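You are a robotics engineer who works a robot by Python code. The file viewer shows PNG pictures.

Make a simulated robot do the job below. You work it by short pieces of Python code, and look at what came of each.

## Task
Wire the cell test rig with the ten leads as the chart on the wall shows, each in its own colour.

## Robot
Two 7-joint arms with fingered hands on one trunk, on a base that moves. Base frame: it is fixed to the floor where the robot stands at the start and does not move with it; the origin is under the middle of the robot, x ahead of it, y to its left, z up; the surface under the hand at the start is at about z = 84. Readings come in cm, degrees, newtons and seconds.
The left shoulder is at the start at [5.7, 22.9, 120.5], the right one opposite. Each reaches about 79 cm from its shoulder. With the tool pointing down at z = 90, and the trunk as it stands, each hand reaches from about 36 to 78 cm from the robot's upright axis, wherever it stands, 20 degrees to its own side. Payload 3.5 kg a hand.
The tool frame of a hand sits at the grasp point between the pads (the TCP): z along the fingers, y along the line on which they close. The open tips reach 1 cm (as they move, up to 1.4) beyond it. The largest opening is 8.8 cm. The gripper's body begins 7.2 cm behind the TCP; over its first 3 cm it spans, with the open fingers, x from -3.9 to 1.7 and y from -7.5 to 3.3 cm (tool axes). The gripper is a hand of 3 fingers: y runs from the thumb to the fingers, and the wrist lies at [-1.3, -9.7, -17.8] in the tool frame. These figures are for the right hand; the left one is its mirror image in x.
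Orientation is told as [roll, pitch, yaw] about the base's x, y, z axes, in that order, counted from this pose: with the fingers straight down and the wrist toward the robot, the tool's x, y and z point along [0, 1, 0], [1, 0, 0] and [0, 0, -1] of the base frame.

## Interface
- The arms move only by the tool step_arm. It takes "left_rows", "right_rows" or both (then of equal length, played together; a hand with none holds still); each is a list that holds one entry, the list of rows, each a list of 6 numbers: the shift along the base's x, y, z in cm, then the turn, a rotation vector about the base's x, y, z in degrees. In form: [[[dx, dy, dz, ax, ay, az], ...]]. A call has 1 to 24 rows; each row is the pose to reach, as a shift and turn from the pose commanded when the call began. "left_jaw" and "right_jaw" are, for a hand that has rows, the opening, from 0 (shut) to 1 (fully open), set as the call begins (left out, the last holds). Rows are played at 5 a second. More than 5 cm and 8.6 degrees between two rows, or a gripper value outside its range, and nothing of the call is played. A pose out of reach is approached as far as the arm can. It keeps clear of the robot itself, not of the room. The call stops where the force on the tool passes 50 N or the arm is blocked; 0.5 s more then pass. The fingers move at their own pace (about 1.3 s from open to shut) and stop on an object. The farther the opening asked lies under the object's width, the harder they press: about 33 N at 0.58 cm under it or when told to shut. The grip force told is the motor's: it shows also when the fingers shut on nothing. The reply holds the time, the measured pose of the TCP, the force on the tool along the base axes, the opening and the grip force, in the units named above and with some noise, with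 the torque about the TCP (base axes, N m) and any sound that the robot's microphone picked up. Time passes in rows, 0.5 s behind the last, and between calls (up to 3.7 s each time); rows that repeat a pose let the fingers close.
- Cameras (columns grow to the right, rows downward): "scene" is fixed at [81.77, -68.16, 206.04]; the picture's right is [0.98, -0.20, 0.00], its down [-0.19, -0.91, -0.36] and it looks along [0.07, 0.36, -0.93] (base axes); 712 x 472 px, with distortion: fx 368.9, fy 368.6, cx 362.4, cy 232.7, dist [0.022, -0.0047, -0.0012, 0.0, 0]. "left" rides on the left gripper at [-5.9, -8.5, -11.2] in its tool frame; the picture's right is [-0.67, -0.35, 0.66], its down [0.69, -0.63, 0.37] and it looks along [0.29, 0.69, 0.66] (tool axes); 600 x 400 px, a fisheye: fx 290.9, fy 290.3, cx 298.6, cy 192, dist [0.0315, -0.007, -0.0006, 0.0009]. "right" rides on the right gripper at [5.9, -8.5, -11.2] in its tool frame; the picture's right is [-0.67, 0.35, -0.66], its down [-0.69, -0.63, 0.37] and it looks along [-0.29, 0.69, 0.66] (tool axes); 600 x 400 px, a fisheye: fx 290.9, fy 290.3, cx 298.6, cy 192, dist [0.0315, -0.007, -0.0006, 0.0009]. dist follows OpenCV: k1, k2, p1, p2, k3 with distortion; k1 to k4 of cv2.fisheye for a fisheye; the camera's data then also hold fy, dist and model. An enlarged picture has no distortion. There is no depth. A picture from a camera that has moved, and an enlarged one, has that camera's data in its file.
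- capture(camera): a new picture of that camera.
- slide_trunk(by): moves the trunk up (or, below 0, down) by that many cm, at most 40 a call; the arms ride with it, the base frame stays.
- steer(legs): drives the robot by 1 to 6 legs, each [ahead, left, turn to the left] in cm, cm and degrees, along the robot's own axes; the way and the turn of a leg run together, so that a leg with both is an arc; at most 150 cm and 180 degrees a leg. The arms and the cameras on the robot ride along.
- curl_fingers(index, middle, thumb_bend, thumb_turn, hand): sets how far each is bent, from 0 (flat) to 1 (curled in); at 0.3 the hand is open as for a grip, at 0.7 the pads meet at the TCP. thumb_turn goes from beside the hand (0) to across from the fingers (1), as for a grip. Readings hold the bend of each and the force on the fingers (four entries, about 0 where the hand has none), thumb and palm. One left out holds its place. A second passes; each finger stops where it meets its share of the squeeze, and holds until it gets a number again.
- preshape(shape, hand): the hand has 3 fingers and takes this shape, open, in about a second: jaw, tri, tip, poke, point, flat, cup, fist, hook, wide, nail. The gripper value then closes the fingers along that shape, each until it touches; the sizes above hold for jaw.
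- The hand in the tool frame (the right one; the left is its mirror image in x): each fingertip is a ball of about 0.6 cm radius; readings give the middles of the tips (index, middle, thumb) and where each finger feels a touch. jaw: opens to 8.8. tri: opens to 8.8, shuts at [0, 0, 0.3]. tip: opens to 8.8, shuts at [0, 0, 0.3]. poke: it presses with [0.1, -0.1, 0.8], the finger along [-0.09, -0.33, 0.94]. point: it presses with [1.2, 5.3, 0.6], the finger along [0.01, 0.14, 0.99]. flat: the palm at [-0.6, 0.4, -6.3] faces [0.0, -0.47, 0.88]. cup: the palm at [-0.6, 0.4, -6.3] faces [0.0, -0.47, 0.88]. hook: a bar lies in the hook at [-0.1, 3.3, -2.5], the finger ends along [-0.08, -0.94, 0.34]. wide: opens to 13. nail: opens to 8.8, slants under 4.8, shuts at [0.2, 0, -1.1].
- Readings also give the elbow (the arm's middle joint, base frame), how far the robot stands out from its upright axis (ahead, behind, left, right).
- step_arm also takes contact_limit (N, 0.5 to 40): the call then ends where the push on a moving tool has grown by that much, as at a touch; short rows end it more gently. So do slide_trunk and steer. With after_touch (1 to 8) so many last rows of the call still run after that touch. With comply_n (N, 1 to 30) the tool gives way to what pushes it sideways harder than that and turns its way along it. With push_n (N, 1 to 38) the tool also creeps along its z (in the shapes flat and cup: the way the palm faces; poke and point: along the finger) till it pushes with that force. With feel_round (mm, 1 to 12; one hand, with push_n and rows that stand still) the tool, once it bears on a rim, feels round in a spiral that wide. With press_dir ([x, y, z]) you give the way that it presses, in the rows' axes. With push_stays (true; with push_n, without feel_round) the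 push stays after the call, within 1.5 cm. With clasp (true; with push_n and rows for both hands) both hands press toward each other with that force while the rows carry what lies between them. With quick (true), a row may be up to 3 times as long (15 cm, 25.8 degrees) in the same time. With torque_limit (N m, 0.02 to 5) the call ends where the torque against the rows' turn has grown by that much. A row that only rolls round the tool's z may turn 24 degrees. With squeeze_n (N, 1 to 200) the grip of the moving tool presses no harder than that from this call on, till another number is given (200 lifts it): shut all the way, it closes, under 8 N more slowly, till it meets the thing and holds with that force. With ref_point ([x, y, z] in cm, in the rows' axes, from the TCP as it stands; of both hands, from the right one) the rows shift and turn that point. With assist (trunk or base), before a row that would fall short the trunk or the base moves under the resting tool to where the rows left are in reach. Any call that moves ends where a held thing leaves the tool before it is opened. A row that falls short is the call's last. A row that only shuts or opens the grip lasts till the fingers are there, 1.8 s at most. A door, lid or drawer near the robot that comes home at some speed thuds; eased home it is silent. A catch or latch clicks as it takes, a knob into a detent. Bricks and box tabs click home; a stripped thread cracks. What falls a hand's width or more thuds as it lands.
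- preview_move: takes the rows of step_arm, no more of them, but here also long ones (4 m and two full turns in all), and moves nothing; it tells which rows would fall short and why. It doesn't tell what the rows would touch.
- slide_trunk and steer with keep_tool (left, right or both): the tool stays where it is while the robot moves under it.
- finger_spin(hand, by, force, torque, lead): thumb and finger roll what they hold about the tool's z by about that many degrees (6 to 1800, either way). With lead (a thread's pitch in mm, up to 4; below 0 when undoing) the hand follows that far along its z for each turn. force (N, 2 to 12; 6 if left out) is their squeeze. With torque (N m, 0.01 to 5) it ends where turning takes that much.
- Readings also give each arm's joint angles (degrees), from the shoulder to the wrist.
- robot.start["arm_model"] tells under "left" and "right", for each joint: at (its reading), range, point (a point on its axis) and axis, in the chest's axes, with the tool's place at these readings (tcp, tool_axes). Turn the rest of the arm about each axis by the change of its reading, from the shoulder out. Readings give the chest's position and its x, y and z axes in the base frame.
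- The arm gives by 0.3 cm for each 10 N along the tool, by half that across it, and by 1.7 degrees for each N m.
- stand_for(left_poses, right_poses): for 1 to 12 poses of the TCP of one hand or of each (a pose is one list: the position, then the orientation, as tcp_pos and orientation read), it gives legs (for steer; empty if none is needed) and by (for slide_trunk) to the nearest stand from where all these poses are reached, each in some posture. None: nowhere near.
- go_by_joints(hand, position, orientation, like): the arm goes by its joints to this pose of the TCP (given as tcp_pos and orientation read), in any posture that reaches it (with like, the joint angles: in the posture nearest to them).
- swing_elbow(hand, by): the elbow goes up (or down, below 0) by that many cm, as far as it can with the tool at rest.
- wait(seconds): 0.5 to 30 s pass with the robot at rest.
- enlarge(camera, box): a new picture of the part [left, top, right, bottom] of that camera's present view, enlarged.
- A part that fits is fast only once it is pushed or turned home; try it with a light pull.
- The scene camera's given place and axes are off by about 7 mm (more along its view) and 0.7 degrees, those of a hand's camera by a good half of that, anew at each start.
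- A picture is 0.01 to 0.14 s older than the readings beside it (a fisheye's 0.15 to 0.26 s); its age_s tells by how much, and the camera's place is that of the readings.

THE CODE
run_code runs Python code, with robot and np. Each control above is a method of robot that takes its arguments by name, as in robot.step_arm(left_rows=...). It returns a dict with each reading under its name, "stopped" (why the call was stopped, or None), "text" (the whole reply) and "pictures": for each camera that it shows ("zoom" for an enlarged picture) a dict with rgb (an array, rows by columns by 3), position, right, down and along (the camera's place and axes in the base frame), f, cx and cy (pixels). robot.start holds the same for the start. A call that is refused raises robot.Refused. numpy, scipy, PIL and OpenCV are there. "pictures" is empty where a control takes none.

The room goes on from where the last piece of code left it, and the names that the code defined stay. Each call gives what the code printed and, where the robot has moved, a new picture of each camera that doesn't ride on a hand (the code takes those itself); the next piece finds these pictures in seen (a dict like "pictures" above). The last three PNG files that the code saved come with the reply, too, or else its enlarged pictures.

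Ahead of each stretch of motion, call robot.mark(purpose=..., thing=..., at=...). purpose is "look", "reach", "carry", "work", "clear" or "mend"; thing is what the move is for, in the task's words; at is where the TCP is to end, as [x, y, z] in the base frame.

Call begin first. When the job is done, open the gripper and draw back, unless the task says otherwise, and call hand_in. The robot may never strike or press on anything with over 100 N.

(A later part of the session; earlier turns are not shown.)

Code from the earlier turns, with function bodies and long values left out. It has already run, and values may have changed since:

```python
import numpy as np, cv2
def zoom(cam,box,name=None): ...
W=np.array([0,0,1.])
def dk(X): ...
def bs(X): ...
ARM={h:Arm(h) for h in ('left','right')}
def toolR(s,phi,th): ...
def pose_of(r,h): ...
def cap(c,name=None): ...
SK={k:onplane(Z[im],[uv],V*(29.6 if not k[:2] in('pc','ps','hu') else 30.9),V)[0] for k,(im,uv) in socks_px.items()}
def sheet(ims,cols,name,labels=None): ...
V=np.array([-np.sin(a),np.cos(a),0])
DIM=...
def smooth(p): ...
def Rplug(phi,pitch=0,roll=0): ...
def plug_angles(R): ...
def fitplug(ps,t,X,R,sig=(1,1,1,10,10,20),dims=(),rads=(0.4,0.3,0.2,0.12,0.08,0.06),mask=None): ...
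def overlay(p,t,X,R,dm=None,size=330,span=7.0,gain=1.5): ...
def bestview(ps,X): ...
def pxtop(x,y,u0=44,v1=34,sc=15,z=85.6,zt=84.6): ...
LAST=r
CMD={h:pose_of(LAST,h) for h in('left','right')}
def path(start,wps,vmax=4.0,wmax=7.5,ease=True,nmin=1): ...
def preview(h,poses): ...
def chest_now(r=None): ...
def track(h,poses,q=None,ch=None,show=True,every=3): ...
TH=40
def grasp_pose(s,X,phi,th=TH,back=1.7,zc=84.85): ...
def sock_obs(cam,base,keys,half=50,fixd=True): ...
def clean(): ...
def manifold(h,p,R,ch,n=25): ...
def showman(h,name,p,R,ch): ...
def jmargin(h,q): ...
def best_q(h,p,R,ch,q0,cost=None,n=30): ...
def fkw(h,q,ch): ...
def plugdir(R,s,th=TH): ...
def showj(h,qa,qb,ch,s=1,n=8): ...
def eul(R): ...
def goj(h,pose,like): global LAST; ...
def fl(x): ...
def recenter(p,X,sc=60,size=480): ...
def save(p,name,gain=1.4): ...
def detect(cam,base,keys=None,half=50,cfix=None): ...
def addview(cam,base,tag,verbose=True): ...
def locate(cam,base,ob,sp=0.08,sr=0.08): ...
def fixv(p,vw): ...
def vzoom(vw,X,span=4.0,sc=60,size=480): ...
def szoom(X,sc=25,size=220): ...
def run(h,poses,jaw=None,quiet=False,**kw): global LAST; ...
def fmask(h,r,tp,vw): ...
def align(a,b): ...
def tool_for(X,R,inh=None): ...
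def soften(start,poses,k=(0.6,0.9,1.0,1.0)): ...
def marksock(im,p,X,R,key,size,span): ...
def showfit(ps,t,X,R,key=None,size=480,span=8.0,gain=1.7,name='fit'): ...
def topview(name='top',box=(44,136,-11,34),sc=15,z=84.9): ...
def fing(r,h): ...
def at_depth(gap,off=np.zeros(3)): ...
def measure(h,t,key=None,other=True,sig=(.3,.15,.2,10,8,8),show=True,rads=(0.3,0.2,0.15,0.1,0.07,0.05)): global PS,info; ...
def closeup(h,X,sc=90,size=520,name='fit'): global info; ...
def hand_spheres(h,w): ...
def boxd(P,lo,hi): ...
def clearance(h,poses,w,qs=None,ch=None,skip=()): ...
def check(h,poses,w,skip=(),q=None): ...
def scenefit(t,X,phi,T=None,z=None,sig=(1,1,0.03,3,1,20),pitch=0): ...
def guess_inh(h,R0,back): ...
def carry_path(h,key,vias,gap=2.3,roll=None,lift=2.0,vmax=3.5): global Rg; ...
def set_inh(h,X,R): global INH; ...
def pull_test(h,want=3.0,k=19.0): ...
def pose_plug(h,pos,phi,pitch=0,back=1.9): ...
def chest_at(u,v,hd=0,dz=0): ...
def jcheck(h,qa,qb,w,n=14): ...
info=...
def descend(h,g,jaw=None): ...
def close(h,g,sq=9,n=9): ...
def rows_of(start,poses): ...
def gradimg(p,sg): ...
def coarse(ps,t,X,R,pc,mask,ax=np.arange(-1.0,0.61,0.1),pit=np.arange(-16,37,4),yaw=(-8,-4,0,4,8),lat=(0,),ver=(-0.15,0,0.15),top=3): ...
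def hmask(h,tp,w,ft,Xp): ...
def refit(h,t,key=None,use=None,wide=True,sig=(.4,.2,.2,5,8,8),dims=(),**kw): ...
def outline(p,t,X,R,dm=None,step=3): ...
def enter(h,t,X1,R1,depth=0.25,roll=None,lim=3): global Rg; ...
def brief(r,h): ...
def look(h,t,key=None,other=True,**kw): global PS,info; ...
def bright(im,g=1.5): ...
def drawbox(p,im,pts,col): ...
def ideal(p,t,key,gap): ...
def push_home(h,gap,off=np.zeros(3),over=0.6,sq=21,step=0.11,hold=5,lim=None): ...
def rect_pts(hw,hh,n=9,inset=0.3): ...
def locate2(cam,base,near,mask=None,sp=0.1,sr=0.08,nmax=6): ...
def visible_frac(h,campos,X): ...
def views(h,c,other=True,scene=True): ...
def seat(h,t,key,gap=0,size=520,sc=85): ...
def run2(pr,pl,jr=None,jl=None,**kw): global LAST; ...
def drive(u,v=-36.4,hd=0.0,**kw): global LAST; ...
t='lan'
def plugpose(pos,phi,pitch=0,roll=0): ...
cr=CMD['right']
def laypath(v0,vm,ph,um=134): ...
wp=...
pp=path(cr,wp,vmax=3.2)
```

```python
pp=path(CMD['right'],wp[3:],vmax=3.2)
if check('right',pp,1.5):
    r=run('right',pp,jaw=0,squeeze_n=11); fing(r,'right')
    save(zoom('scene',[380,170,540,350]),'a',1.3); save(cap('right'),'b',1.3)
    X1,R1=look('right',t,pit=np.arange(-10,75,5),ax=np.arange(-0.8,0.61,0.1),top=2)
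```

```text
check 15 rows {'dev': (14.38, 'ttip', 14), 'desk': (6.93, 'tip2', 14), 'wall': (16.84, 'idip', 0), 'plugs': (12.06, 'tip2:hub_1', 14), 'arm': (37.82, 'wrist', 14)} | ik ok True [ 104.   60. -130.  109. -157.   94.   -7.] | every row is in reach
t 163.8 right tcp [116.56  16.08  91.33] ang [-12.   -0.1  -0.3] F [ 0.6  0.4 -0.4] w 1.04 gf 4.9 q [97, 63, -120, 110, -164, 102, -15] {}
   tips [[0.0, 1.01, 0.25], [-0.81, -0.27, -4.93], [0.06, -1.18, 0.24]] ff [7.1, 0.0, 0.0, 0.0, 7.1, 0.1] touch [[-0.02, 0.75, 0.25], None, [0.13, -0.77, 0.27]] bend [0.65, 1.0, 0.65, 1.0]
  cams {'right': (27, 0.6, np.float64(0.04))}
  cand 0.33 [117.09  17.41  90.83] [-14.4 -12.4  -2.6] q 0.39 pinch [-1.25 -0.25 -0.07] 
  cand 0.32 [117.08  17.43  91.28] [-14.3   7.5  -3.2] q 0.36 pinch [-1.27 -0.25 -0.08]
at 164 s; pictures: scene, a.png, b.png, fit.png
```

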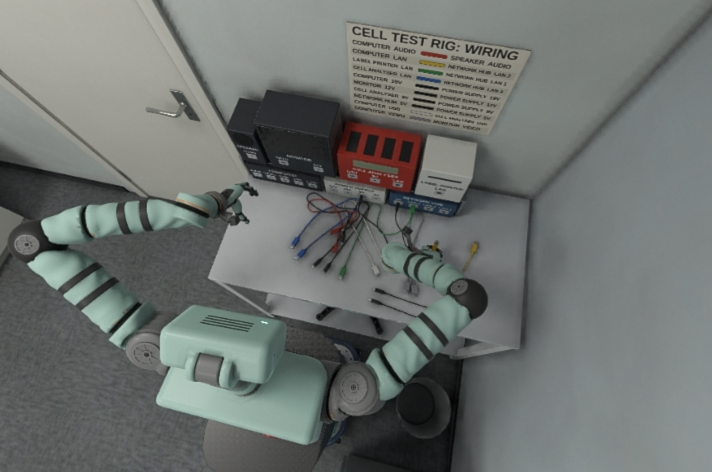

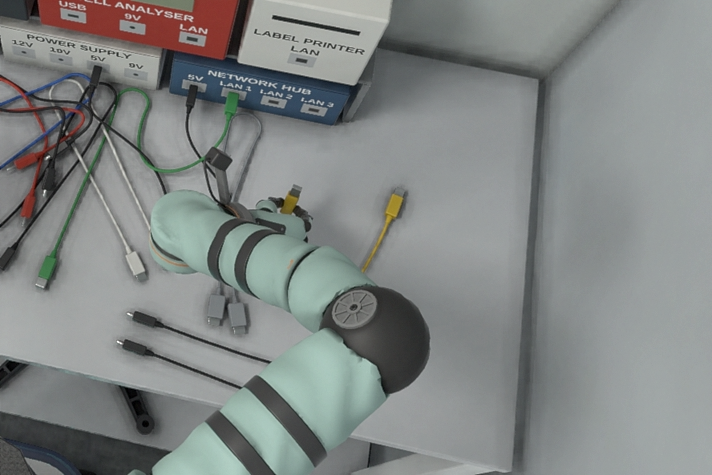

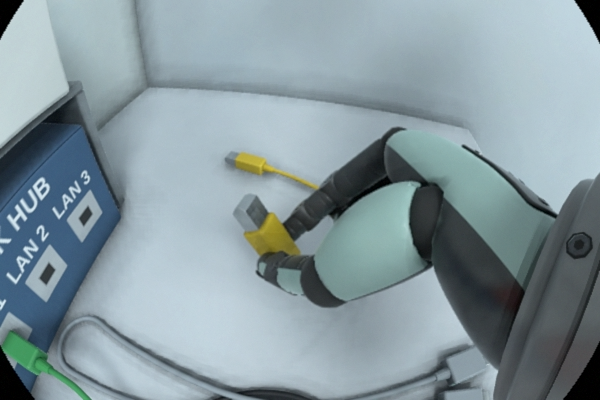

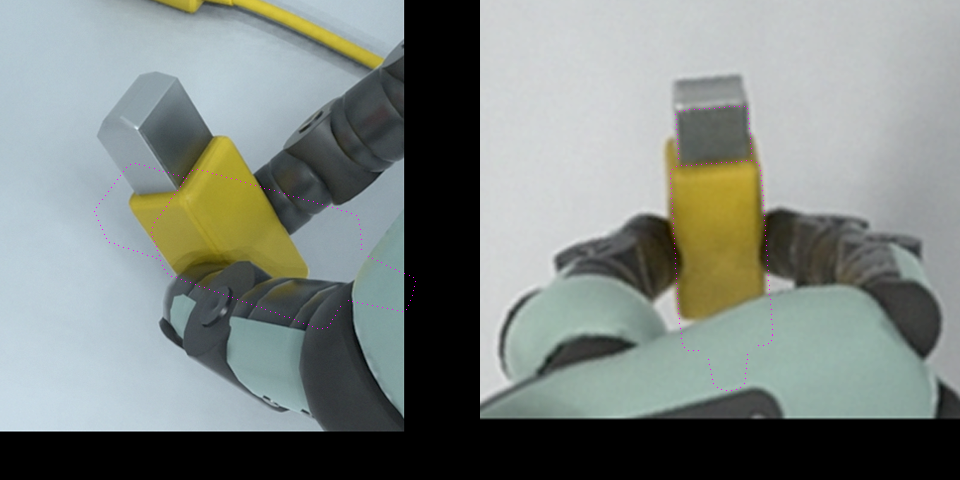

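```python
robot.mark(purpose='mend',thing='level the yellow plug in the fingers',at=fl(bs([116.5,21,85])))
Rt=toolR(1,-6,TH); gl=(bs([116.3,21.5,84.8])-Rt[:,2]*0.28,Rt)
pp=path(CMD['right'],[(gl[0]+W*2.5-V*2.0,Rt),(gl[0]+W*0.5-V*0.3,Rt)],vmax=0.6,ease=False)+[(gl[0]+W*z,Rt) for z in(0.35,0.2,0.1,0.0,-0.1,-0.2)]
if check('right',pp,1.5):
    r=run('right',pp,contact_limit=4); fing(r,'right')
    INH=guess_inh('right',Rplug(-6),1.8)
    X1,R1=look('right',t,pit=np.arange(-5,20,5),ax=np.arange(-0.5,0.51,0.1),lat=(-0.2,0,0.2),top=2)
```

```text
check 19 rows {'dev': (9.16, 'ttip', 18), 'desk': (0.53, 'tip2', 18), 'wall': (22.76, 'ttip', 18), 'plugs': (7.09, 'tmcp:hub_1', 13), 'arm': (37.9, 'wrist', 0)} | ik ok True [  94.   50. -130.   90. -156.   80.   -5.] | every row is in reach
t 168.3 right tcp [115.86  21.23  84.96] ang [-6.2  0.1 -0.3] F [ 0.4  0.2 -0.9] w 1.11 gf 4.9 q [89, 54, -119, 92, -164, 88, -13] {}
   tips [[0.17, 0.77, 0.32], [-0.84, -0.18, -4.92], [0.14, -0.94, 0.22]] ff [2.7, 0.0, 0.1, 0.2, 2.3, 0.1] touch [[0.18, 0.78, 0.28], None, [0.1, -0.78, 0.22]] bend [0.69, 1.0, 0.65, 1.0]
  cams {'right': (16, 0.5, np.float64(0.01))}
  cand 0.54 [115.99  23.33  84.28] [-1.1 -0.2  3.3] q 0.55 pinch [-1.71 -0.24  0.43] 
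  cand 0.47 [115.99  23.32  84.34] [-1.1  0.8  3.1] q 0.53 pinch [-1.69 -0.25  0.4 ]
at 169 s; pictures: scene, fit.png
```

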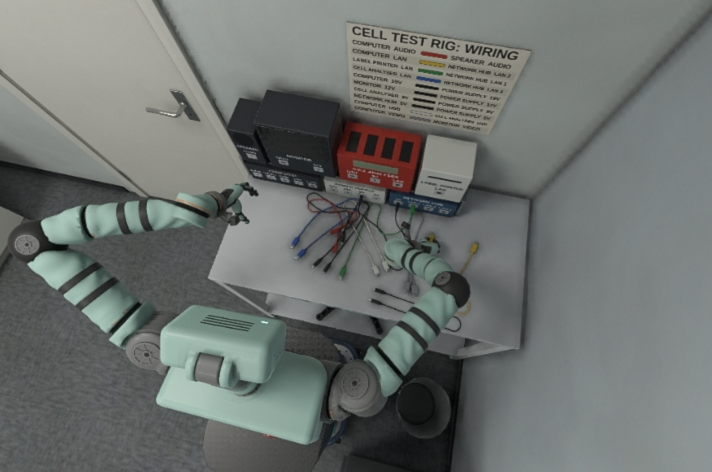

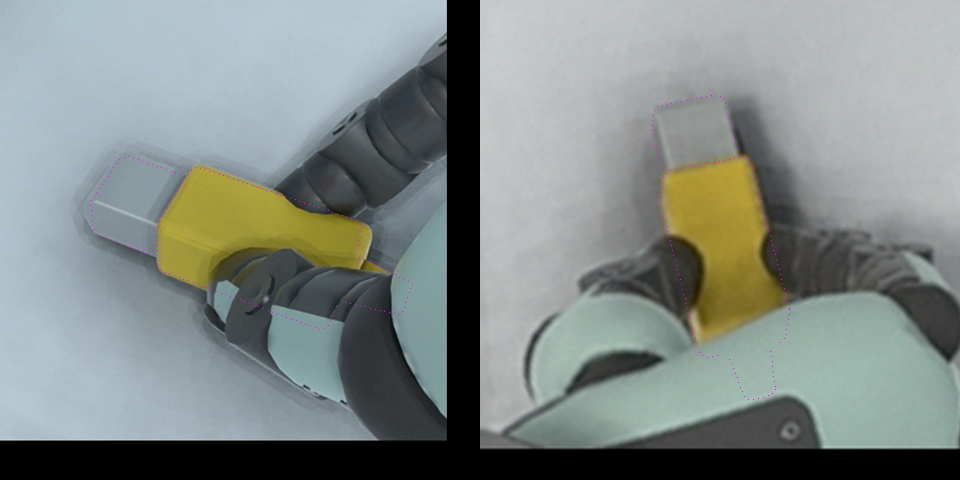

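```python
cr=CMD['right']; r=run('right',[(cr[0]+W*0.12,cr[1])]*2,jaw=2.5); fing(r,'right')
X,R,p1=scenefit('lan',bs([116.0,23.2,0]),-1); showfit([p1],t,X,R)
pm=pose_of(LAST,'right'); print(dk(pm[0]),dk(CMD['right'][0]))
```

```text
t 170.4 right tcp [115.86  21.09  84.94] ang [-6.4  0.  -0.2] F [ 0.3  0.8 -0.7] w 1.59 gf 0.1 q [89, 54, -119, 92, -164, 89, -13] {}
   tips [[0.08, 1.07, 0.34], [-0.84, -0.18, -4.92], [0.15, -1.28, 0.19]] ff [0.1, 0.0, 0.0, 0.0, 0.0, 0.0] touch None bend [0.65, 1.0, 0.63, 1.0]
  scene fit [115.52  22.83  84.82] [14.9  0.  -0.6] 0.58
[115.86  21.09  84.94] [116.28  21.32  84.93]
at 170 s; pictures: scene, fit.png
```

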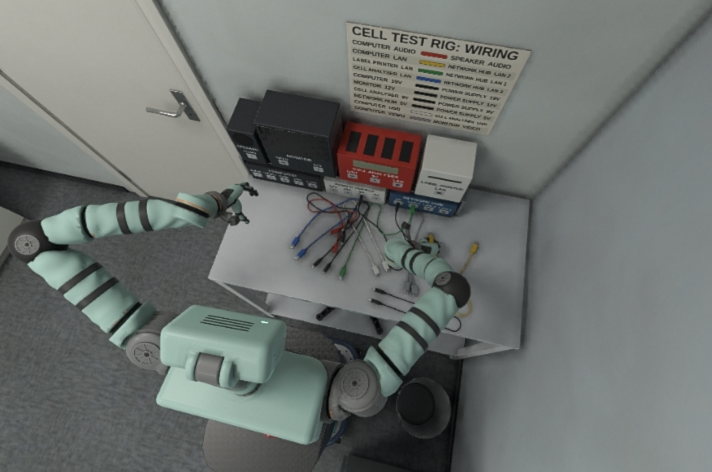

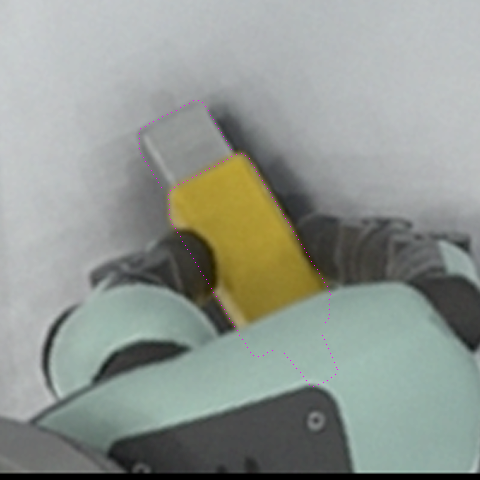

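```python
vw=locate2('right',cap('right'),SK['hub_3']); print(vw['n'],vw['res'],vw['x'])
c=X-R[:,0]*1.2; PS=[vzoom(vw,c,sc=80,size=560),szoom(c,sc=80,size=560)]
showfit(PS,t,X,R,size=600,span=7,gain=1.2)
```

```text
63 0.875 [ 0.04 -0.21  0.18 -0.02  0.03  0.04]
at 171 s; pictures: fit.png
```

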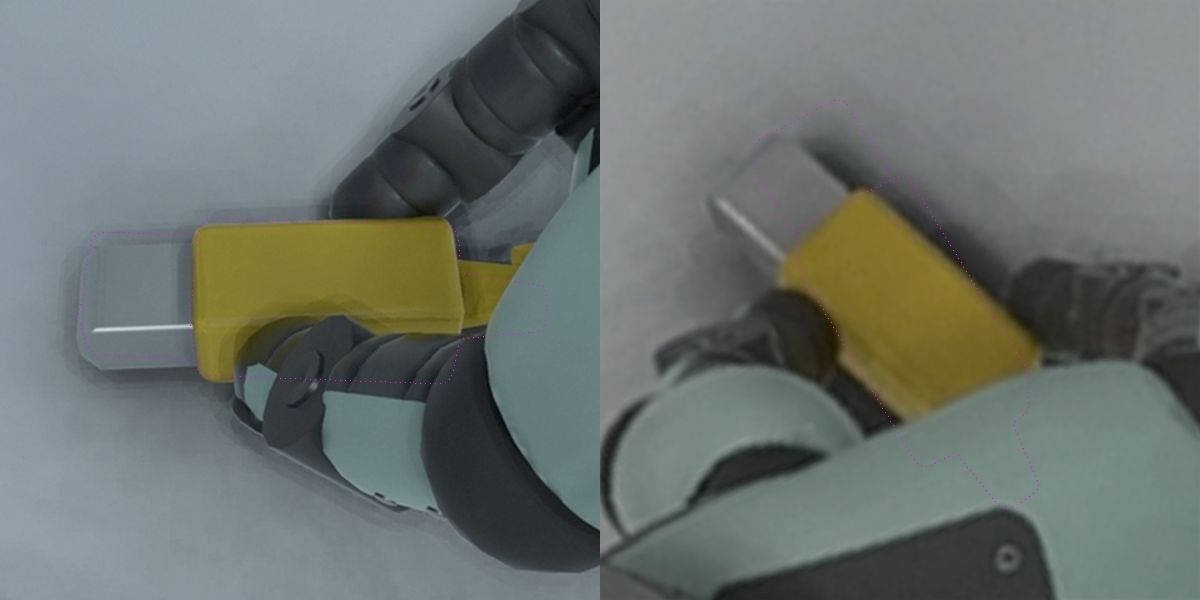

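```python
r=robot.wait(seconds=1.0); LAST=r; brief(r,'right'); fing(r,'right')
vw=locate2('right',cap('right'),SK['hub_3']); print(vw['n'],vw['res'],vw['x'])
X,R,p1=scenefit('lan',bs([115.0,22.5,0]),32,sig=(1,1,0.03,15,1,20))
c=X-R[:,0]*1.2; PS=[vzoom(vw,c,sc=70,size=560),szoom(c,sc=70,size=560)]
X,R,dm,q=fitplug(PS,t,X,R,sig=(.5,.5,.5,10,10,20)); print(dk(X),plug_angles(R),q)
showfit(PS,t,X,R,size=600,span=8,gain=1.2)
```

```text
t 171.6 right tcp [115.87  21.08  84.98] ang [-6.4  0.  -0.2] F [0.6 0.7 0.8] w 2.3 gf 0.1 q [89, 54, -119, 93, -164, 89, -13] {}
   tips [[-0.03, 1.94, 0.45], [-0.74, -0.35, -4.11], [0.01, -1.94, 0.26]] ff [0.1, 0.1, 0.0, 0.1, 1.1, 0.0] touch [None, None, [-0.4, -2.05, 0.97]] bend [0.57, 0.94, 0.59, 1.0]
63 0.875 [ 0.04 -0.21  0.18 -0.03  0.04  0.05]
  scene fit [115.07  22.6   84.82] [31.9  0.   0.4] 0.61
[115.03  22.62  84.89] [31.61 -0.71  1.95] 0.4704370179948586
at 172 s; pictures: scene, fit.png
```

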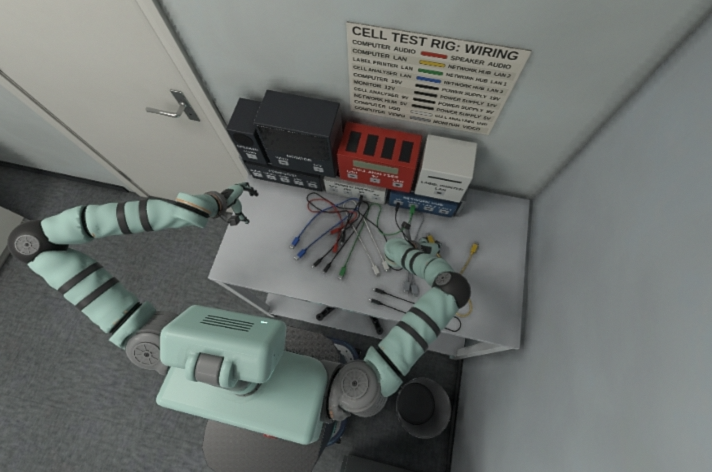

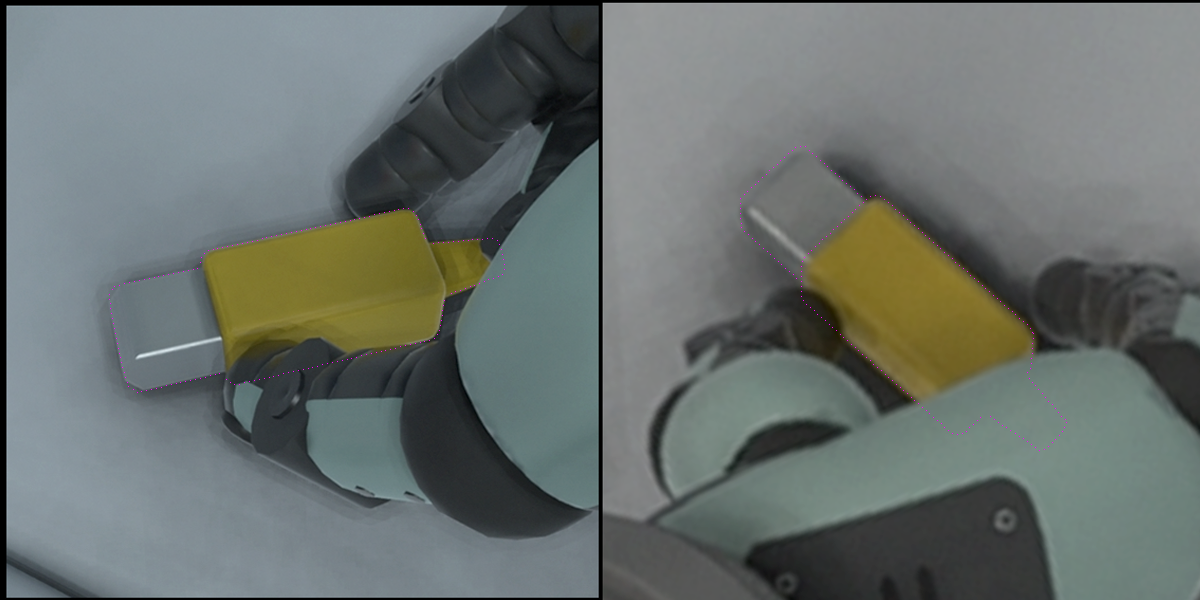

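```python
CMD['right']=pose_of(LAST,'right')
pc=X-R[:,0]*1.9; pc[2]=84.93
for ph in(20,14,8,2):
    Rt=toolR(1,ph,TH); g=(pc-Rt[:,2]*0.28,Rt); pp=path(CMD['right'],[(g[0]+W*0.1,Rt),g],wmax=5,ease=False)
    if check('right',pp,2.4): break
print(ph); r=run('right',pp+[g]); r=close('right',g,sq=9,n=8)
INH=guess_inh('right',Rplug(ph),1.9)
X1,R1=look('right',t,pit=(-4,0,4),ax=np.arange(-0.6,0.61,0.1),lat=(-0.15,0,0.15),top=2)
```

```text
check 6 rows {'dev': (9.14, 'itip', 5), 'desk': (0.8, 'tip2', 0), 'wall': (22.74, 'itip', 5), 'plugs': (7.17, 'tip2:hub_1', 0), 'arm': (40.53, 'wrist', 0)} | ik ok False [ 103.   53. -144.   96. -161.   54.   -1.] | right hand would fall short: row 5, 6 (row 5: joint 3, 5 at its end (1 is at the shoulder); short by 0.3 cm and 5.0 degrees; another posture of the arm reaches the last pose; with assist the robot looks for a place from which the rows are in reach)
  check 5 rows {'dev': (9.32, 'itip', 4), 'desk': (0.82, 'tip2', 0), 'wall': (22.92, 'itip', 4), 'plugs': (7.16, 'tip2:hub_1', 0), 'arm': (40.47, 'wrist', 0)} | ik ok False [ 103.   51. -144.   96. -161.   60.    2.] | right hand would fall short: row 5 (row 5: joint 3, 5 at its end (1 is at the shoulder); short by 0.2 cm and 4.0 degrees; another posture of the arm reaches the last pose; with assist the robot looks for a place from which the rows are in reach)
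  check 3 rows {'dev': (9.51, 'itip', 2), 'desk': (0.86, 'tip2', 2), 'wall': (23.11, 'itip', 2), 'plugs': (7.24, 'tip2:hub_1', 0), 'arm': (40.61, 'wrist', 0)} | ik ok False [ 102.   49. -144.   97. -161.   65.    5.] | every row is in reach
8
t 172.9 right tcp [116.04  21.02  85.13] ang [8.1 0.1 0.2] F [ 0.1 -0.  -0.1] w 2.26 gf 0.2 q [101, 51, -142, 98, -164, 67, 5] {}
t 175.2 right tcp [116.03  21.02  85.13] ang [8.1 0.1 0.1] F [-0.4  0.4 -0.2] w 1.27 gf 9.0 q [101, 51, -142, 98, -164, 68, 5] {}
   tips [[0.12, 1.03, 0.27], [-0.72, -0.23, -4.9], [0.04, -1.26, 0.18]] ff [7.7, 0.1, 0.0, 0.1, 7.7, 0.0] touch [[-0.06, 0.74, 0.24], None, [0.17, -0.86, 0.34]] bend [0.66, 1.0, 0.63, 1.0]
  cams {'right': (77, 0.8, np.float64(0.22))}
  cand 0.62 [115.27  22.67  85.01] [23.9  0.2 -3.7] q 0.77 pinch [-1.77  0.08  0.02] 
  cand 0.52 [115.28  22.67  85.  ] [23.8 -0.1 -4. ] q 0.78 pinch [-1.77  0.09  0.03]
at 175 s; pictures: scene, fit.png
```

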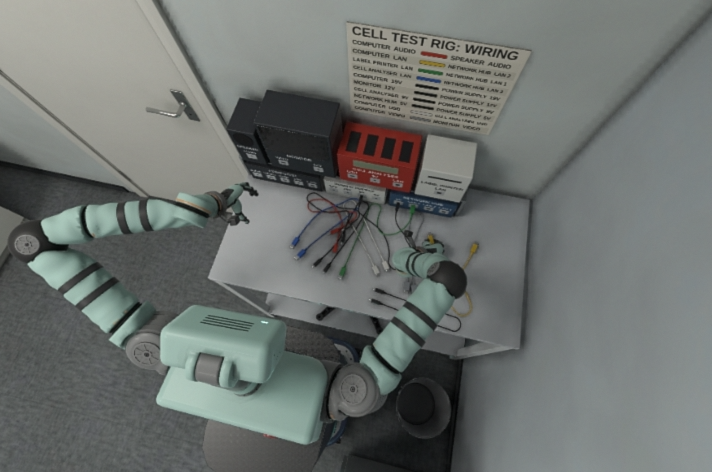

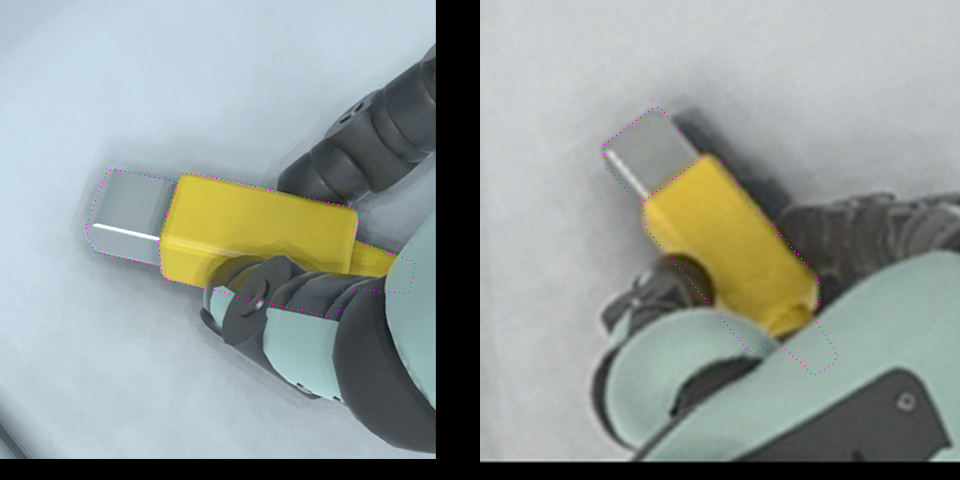

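```python
ch=chest_now(); q0=np.array(LAST['right_joint angles'])
for th in(40,34):
  for v in(21,26):
    row=[]
    for u in(114,118,122,126):
        q=q0.copy(); best=None
        for ph in range(-10,50,3):
            Rt=toolR(1,ph,th); q2,ok=ARM['right'].ik(ch[1].T@(bs([u,v,85.2])-ch[0]),ch[1].T@Rt,q,it=150,marg=0.5)
            if not ok: break
            q=q2; best=ph
        row.append(best)
    print(th,v,row)
save(zoom('right',[150,120,480,400]),'a',1.3); save(zoom('left',[500,0,600,150]),'b',1.3); clean()
```

```text
40 21 [11, 8, 5, 2]
40 26 [17, 17, 14, 14]
34 21 [17, 17, 14, 14]
34 26 [29, 26, 47, 47]
at 175 s; pictures: a.png, b.png
```

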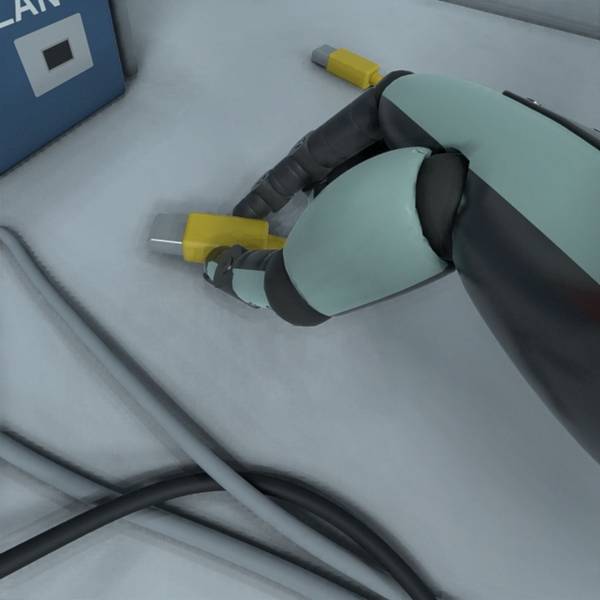

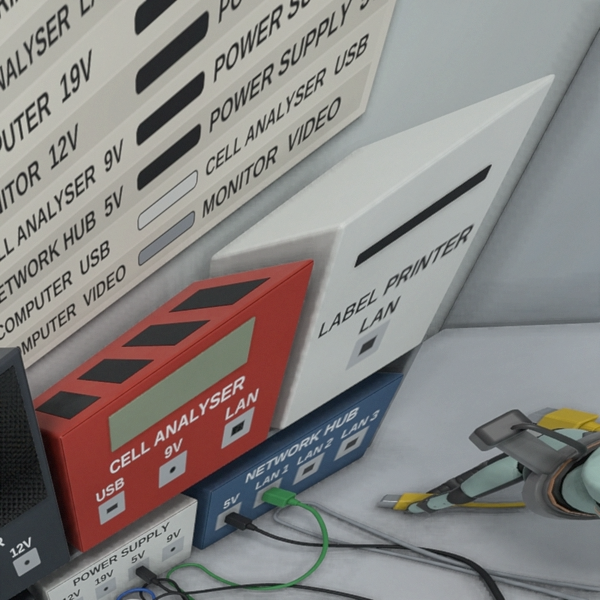

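```python
Rt=toolR(1,-2,TH); g=(bs([120,26,84.95])-Rt[:,2]*0.28,Rt); cr=CMD['right']
pp=path(cr,[(cr[0]*0.5+g[0]*0.5+W*0.6,toolR(1,2,TH)),g],vmax=1.3)
if check('right',pp,1.5):
    r=run('right',pp); r=run('right',[g]*6,jaw=2.6); fing(r,'right')
    X,R,p1=scenefit('lan',bs([119.4,27.7,0]),20,sig=(1,1,0.03,15,1,20))
    vw=locate2('right',cap('right'),SK['hub_3']); c=X-R[:,0]*1.2; PS=[vzoom(vw,c),szoom(c)]
    X,R,dm,q=fitplug(PS,t,X,R,sig=(.5,.5,.2,10,3,5)); print(dk(X),plug_angles(R),q); showfit(PS,t,X,R,gain=1.2)
```

```text
check 6 rows {'dev': (4.75, 'ttip', 5), 'desk': (0.88, 'tip2', 5), 'wall': (18.35, 'ttip', 5), 'plugs': (7.26, 'tmcp:hub_1', 3), 'arm': (41.4, 'fore', 0)} | ik ok False [  91.   52. -127.   79. -154.   68.  -12.] | every row is in reach
t 176.8 right tcp [120.14  26.13  85.09] ang [-1.4  0.  -0.1] F [-0.8 -0.4  0. ] w 1.27 gf 9.7 q [96, 49, -136, 80, -149, 64, -6] {}
t 179.0 right tcp [120.14  26.12  85.12] ang [-1.5  0.  -0.1] F [ 0.4 -0.   0.2] w 2.62 gf 0.1 q [96, 49, -136, 80, -149, 64, -6] {}
   tips [[-0.02, 1.88, 0.32], [-0.71, -0.27, -4.02], [0.01, -2.01, 0.19]] ff [0.0, 0.0, 0.0, 0.1, 0.1, 0.0] touch None bend [0.58, 0.93, 0.58, 1.0]
  scene fit [119.53  27.87  84.82] [17.2 -0.2  0.3] 0.63
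[119.53  27.88  84.83] [17.17 -0.27 -0.94] 0.6282722513089005
at 179 s; pictures: scene, fit.png
```

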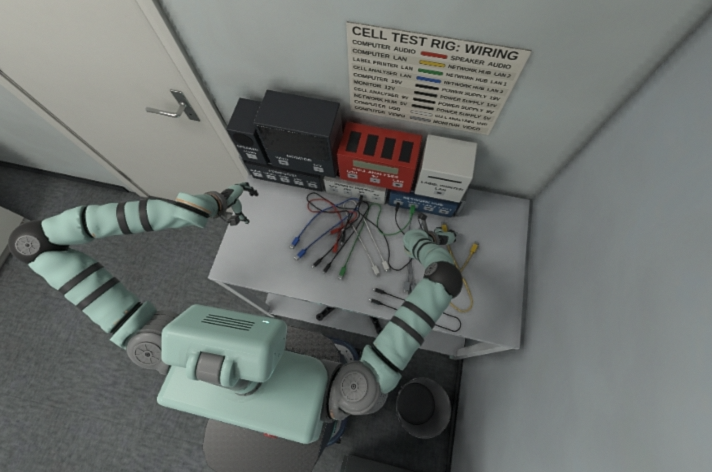

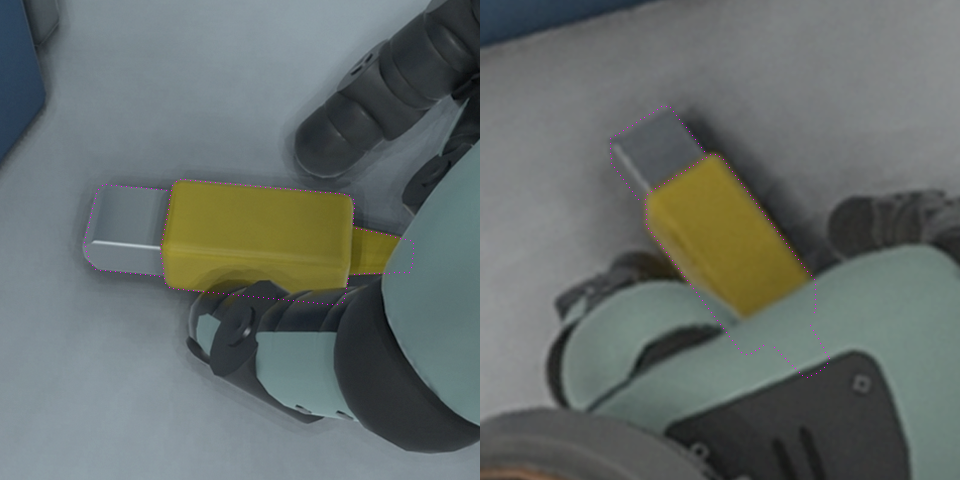

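```python
g=grasp_pose(1,X,17,th=38.5,back=2.0,zc=84.93); pp=path(CMD['right'],[g],wmax=5,ease=False); key='hub_2'
if check('right',pp,2.4):
    r=run('right',pp+[g]); r=close('right',g,sq=9,n=8)
    INH=guess_inh('right',R,2.0)
    ps=carry_path('right',key,[((116,27.3,88.6),3)],roll=0,gap=2.6,lift=2.5,vmax=2.5)
    if LAST['right_gripper_force']>6 and check('right',ps,1.5):
        robot.mark(purpose='carry',thing='yellow lead, first plug to NETWORK HUB LAN 2',at=fl(SK[key]-V*2))
        r=run('right',ps); fing(r,'right')
        X1,R1=look('right',t,key,pit=np.arange(-4,17,4),ax=np.arange(-0.6,0.51,0.1),lat=(-0.15,0,0.15),top=2)
```

```text
check 4 rows {'dev': (4.27, 'itip', 3), 'desk': (0.88, 'tip2', 2), 'wall': (17.87, 'itip', 3), 'plugs': (7.71, 'tmcp:hub_1', 0), 'arm': (43.9, 'elbow', 3)} | ik ok False [  99.   52. -144.   83. -161.   46.    2.] | every row is in reach
t 180.5 right tcp [120.31  25.93  85.09] ang [17.1 -1.5  0.1] F [ 0.4 -0.7  0.8] w 2.63 gf 0.1 q [94, 58, -133, 85, -165, 50, -7] {}
t 183.0 right tcp [120.19  25.95  85.09] ang [17.1 -1.5  0.1] F [0.4 0.3 0.3] w 0.95 gf 9.2 q [94, 58, -133, 84, -165, 50, -7] {}
   tips [[0.03, 1.0, 0.39], [-0.68, -0.2, -4.78], [0.0, -1.24, 0.15]] ff [8.4, 0.1, 0.0, 0.0, 8.5, 0.1] touch [[-0.01, 0.64, 0.31], None, [-0.03, -0.87, 0.26]] bend [0.65, 1.0, 0.65, 1.0]
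  check 12 rows {'dev': (3.89, 'ttip', 11), 'desk': (0.88, 'tip2', 0), 'wall': (17.49, 'ttip', 11), 'plugs': (1.51, 'tprox:hub_1', 11), 'arm': (35.92, 'wrist', 11)} | ik ok False [  99.   42. -129.   80. -147.   81.  -18.] | every row is in reach
t 185.5 right tcp [113.07  26.67  88.56] ang [-4.  -1.2 -4.3] F [ 0.2  0.6 -0.4] w 0.94 gf 8.7 q [99, 43, -128, 81, -148, 82, -18] {}
   tips [[0.03, 1.0, 0.39], [-0.62, -0.14, -4.91], [0.09, -1.12, 0.22]] ff [8.7, 0.1, 0.0, 0.0, 8.6, 0.0] touch [[0.19, 0.71, 0.33], None, [0.07, -0.82, 0.28]] bend [0.65, 1.0, 0.65, 1.0]
  cams {'right': (100, 1.0, np.float64(0.28))}
  cand 0.72 [ 0.35 -2.64  0.29] [-2.7  2.5 -2.7] q 0.68 pinch [-1.93  0.2  -0.14] 
  cand 0.63 [ 0.35 -2.64  0.28] [-3.1  2.  -4.4] q 0.66 pinch [-1.92  0.2  -0.15]
at 186 s; pictures: scene, fit.png
```

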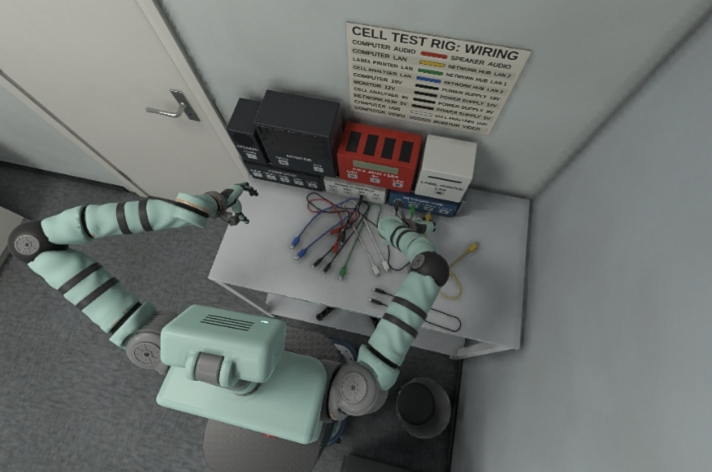

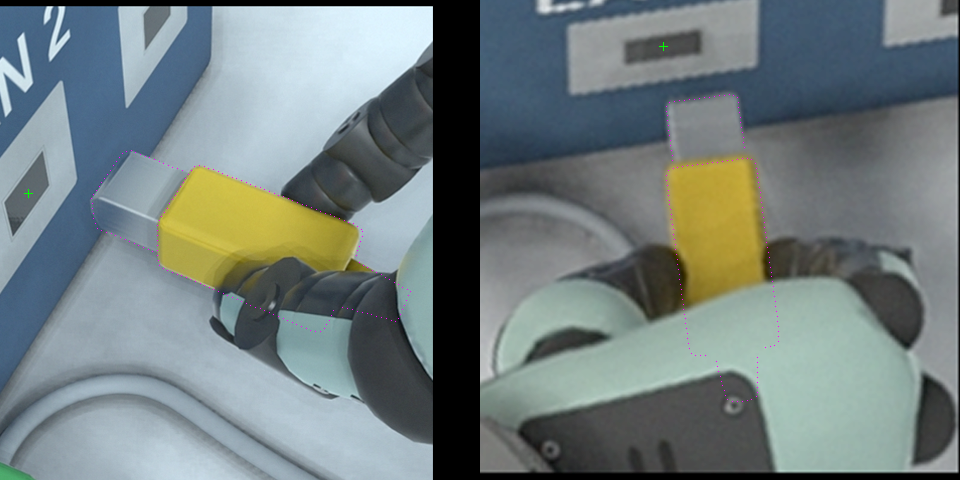

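```python
def guess_inh(h,R0,back):
    tp=CMD[h]; ft=np.array(LAST[h+'_fingertips']); pc=tp[0]+tp[1]@((ft[0]+ft[2])/2)
    Xi=pc+R0[:,0]*back-W*0.05
    return (tp[1].T@(Xi-tp[0]),tp[1].T@R0)
def gap_now(h,t,key):
    global PS,info
    X1,R1=look(h,t,key,other=False,ax=np.arange(-0.6,0.31,0.1),pit=(-4,0,4),yaw=(-3,0,3),top=1)
    sheet([ideal(p,t,key,-dk(X1-SK[key])[1]) for p in PS]+[overlay(PS[0],t,X1,R1,size=480,span=8)],3,'fit'); return -dk(X1-SK[key])[1]
r=enter('right',t,X1,Rplug(-2.8,2.2,-3.6),depth=0.4)
gap=gap_now('right',t,key)
```

```text
t 187.9 right tcp [112.63  28.01  88.36] ang [-1.1 -3.1 -0.5] F [ 0.1 -1.7 -0.2] w 0.93 gf 8.9 q [97, 45, -125, 78, -145, 76, -22] {}
  !! stopped/off stopped in row 9 (right hand): the force on the tool changed by as much as was asked; the commanded pose now lies on the row's line, as far along as the tool got 0.4 0.5
   tips [[0.03, 1.0, 0.39], [-0.62, -0.14, -4.91], [-0.01, -1.24, 0.16]] ff [9.0, 0.1, 0.1, 0.0, 9.0, 0.0] touch [[-0.02, 0.66, 0.3], None, [0.02, -0.78, 0.25]] bend [0.65, 1.0, 0.65, 1.0]
  cams {'right': (96, 1.0, np.float64(0.31))}
  cand 0.77 [-0.15 -1.21 -0.15] [ 5.7  2.4 -5.8] q 0.6 pinch [-1.99  0.39  0.19]
at 188 s; pictures: scene, fit.png
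```

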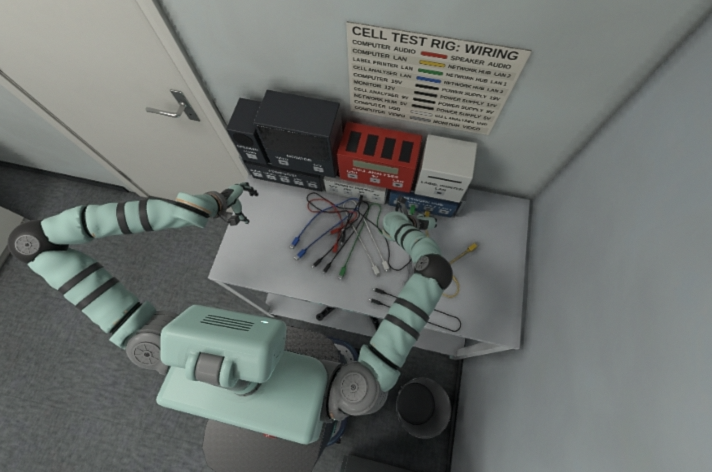

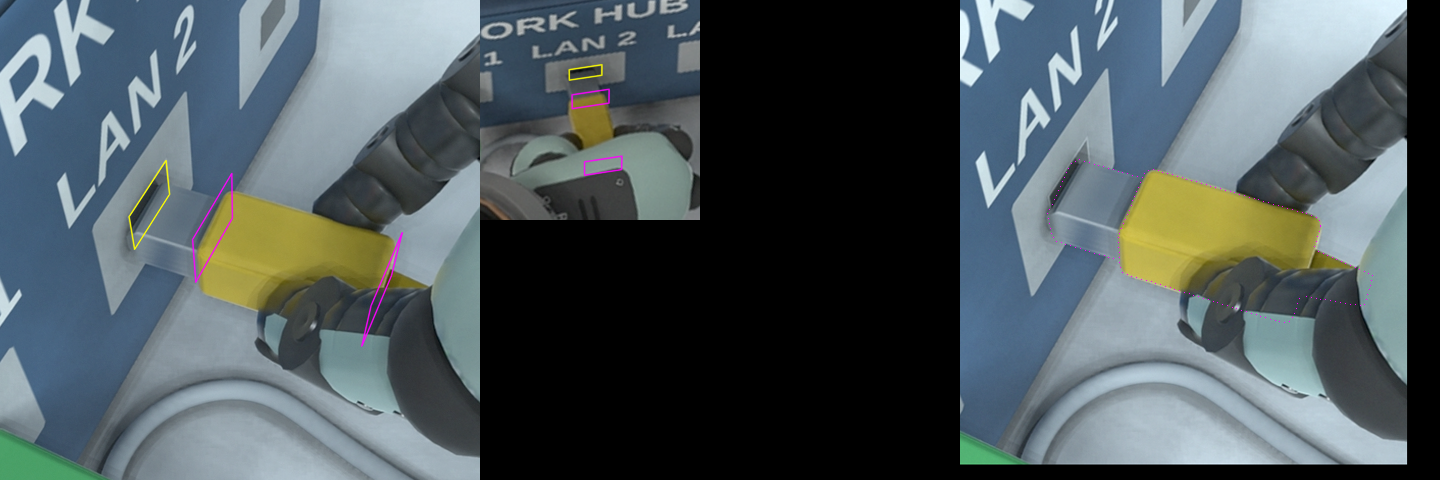

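```python
def gap_now(h,t,key,**kw):
    global PS,info,X1,R1
    a=dict(other=False,ax=np.arange(-0.6,0.31,0.1),pit=(-4,0,4),yaw=(-4,0,4),lat=(-0.15,0,0.15),top=2); a.update(kw)
    X1,R1=look(h,t,key,**a); gp=-dk(X1-SK[key])[1]; print('  tip offset',dk(X1+R1[:,0]*DIM[t][3]-SK[key]))
    c=SK[key]-V*1.6; ims=[]
    for p in(PS[0],PS[-1]):
        q=recenter(p,c,95,600); im=ideal(q,t,key,gp)
        for o in outline(q,t,X1,R1,step=6):
            if 0<=o[4]<599 and 0<=o[5]<599: cv2.circle(im,(int(round(o[4])),int(round(o[5]))),1,(0,255,255),-1)
        ims.append(im)
    sheet(ims,2,'fit'); return gp
gap=gap_now('right',t,key)
```

```text
cams {'right': (96, 1.0, np.float64(0.31))}
  cand 0.77 [-0.15 -1.21 -0.16] [ 5.7  2.4 -5.7] q 0.59 pinch [-1.99  0.39  0.19] 
  cand 0.71 [-0.16 -1.21 -0.14] [ 6.3  3.2 -5.6] q 0.59 pinch [-1.98  0.4   0.2 ] 
  tip offset [-0.28  0.05 -0.1 ]
at 188 s; pictures: fit.png
```

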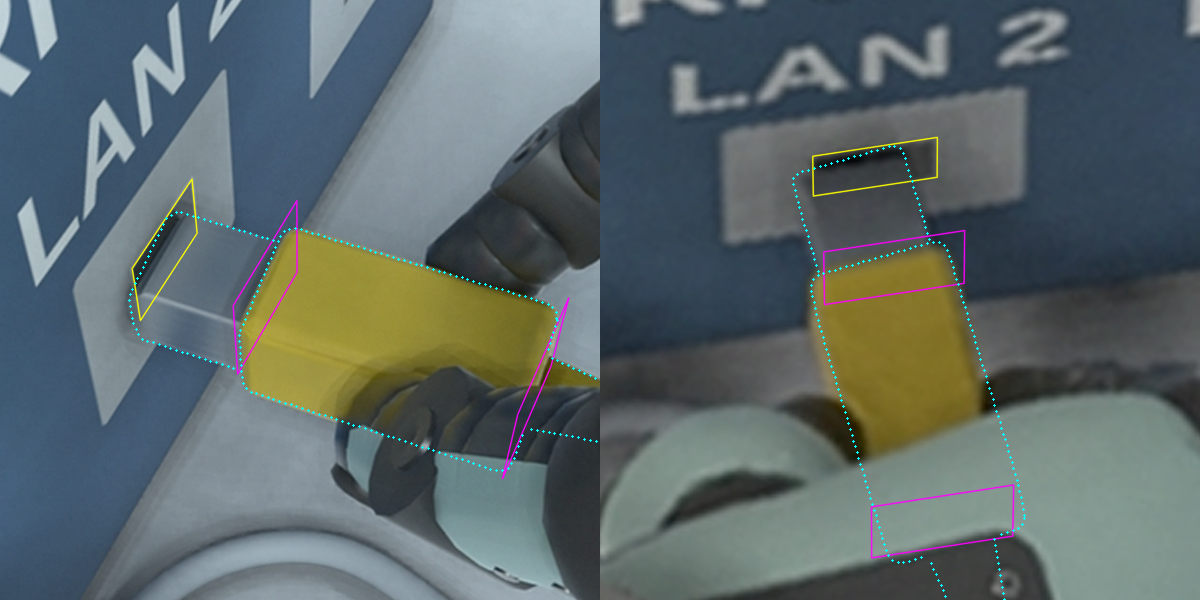

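```python
Rn=Rplug(4.0,1.0,-3.5); Xn=SK[key]+bs([-0.26,0.05,-0.11])-Rn[:,0]*DIM[t][3]
r=enter('right',t,Xn,Rn,depth=0.4)
gap=gap_now('right',t,key)
```

```text
t 190.7 right tcp [112.72  28.37  88.43] ang [-4.8 -4.6  2.8] F [ 0.8 -1.5 -0.4] w 1.11 gf 9.1 q [97, 45, -122, 75, -140, 76, -25] {}
  !! stopped/off stopped in row 12 (right hand): the force on the tool changed by as much as was asked; the commanded pose now lies on the row's line, as far along as the tool got 0.13 0.5
   tips [[-0.02, 1.02, 0.29], [-0.62, -0.14, -4.91], [-0.01, -1.24, 0.16]] ff [9.3, 0.0, 0.1, 0.1, 8.7, 0.0] touch [[-0.02, 0.74, 0.28], None, [-0.03, -0.81, 0.17]] bend [0.66, 1.0, 0.64, 1.0]
  cams {'right': (97, 1.0, np.float64(0.32))}
  cand 0.78 [ 0.04 -1.04 -0.15] [-5.1 -7.1 -4.4] q 0.74 pinch [-1.91  0.14 -0.06] 
  cand 0.7 [ 0.04 -1.04 -0.16] [-4.8 -6.7 -4.1] q 0.73 pinch [-1.92  0.15 -0.04] 
  tip offset [ 0.15  0.21 -0.31]
at 191 s; pictures: scene, fit.png
```

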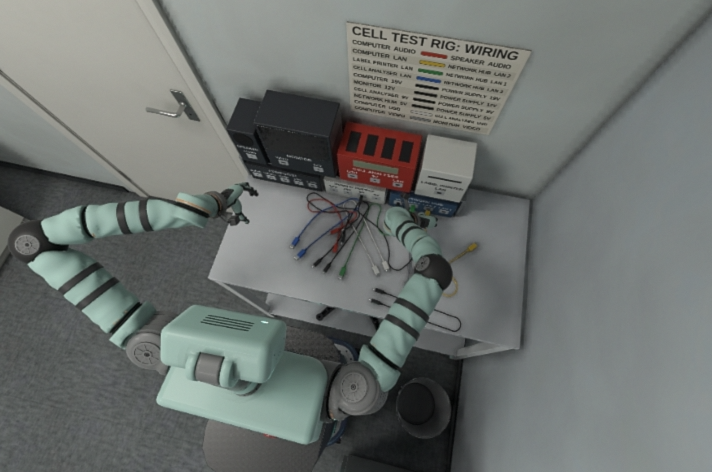

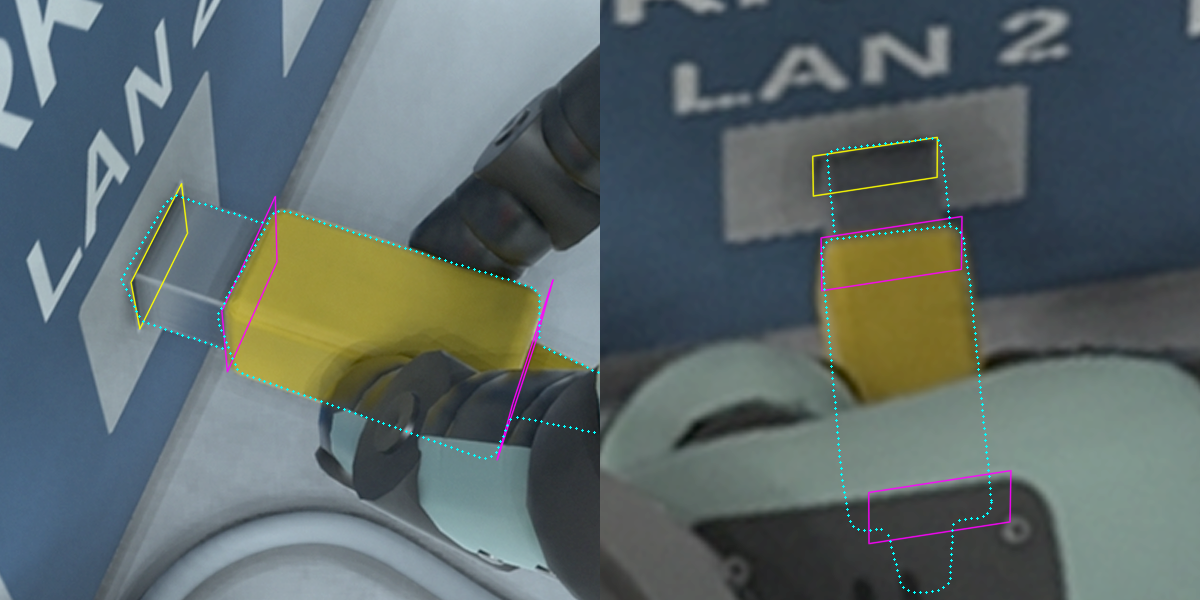

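```python
import inspect
robot.mark(purpose='work',thing='yellow lead into HUB LAN 2',at=fl(CMD['right'][0]+V*1.04))
r=push_home('right',1.04,off=W*0.04,sq=22)
print(r.get('heard'))
seat('right',t,key)
```

```text
t 195.1 right tcp [112.6   29.71  88.55] ang [-4.8 -4.7  2.7] F [  0.9 -13.8   0.5] w 0.79 gf 22.4 q [96, 43, -121, 69, -138, 74, -28] {'heard': 'snap'}
   tips [[-0.02, 1.02, 0.29], [-0.62, -0.14, -4.91], [-0.11, -1.0, 0.23]] ff [22.1, 0.1, 0.0, 0.0, 21.1, 0.1] touch [[0.0, 0.73, 0.37], None, [-0.03, -0.83, 0.19]] bend [0.66, 1.0, 0.65, 1.0]
   mean [  0.42 -13.94   0.31]
snap
  cam 95 1.0 [-0.01 -0.18  0.26  0.03  0.03  0.03]
at 195 s; pictures: scene, fit.png
```

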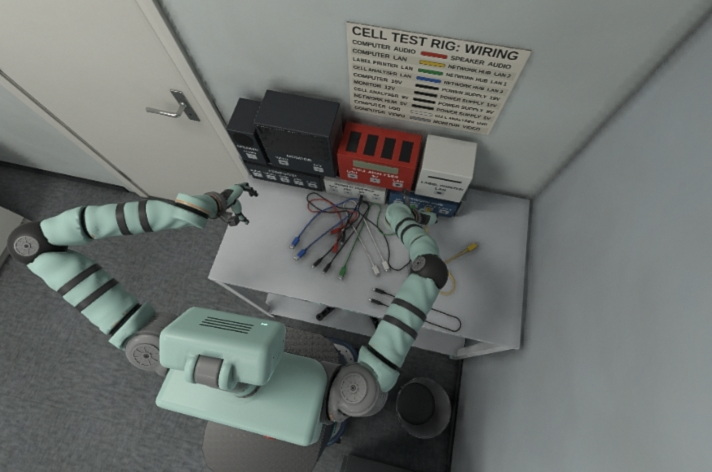

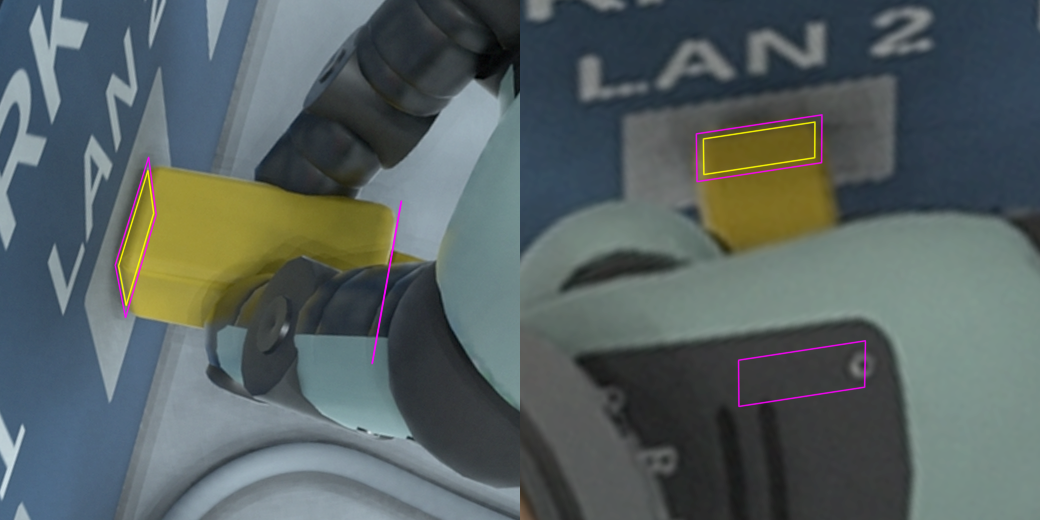

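```python
r=pull_test('right',want=3,k=17)
seat('right',t,key)
```

```text
t 196.5 right tcp [112.69  29.28  88.47] ang [-4.5 -4.4  2.7] F [-0.5  4.5 -2.9] w 0.78 gf 21.8 q [96, 44, -122, 72, -139, 75, -26] {}
   pull 1.0 [ 0.9   3.75 -2.04]
  cam 95 1.0 [-0.   -0.15  0.28  0.01  0.06  0.07]
at 197 s; pictures: scene, fit.png
```

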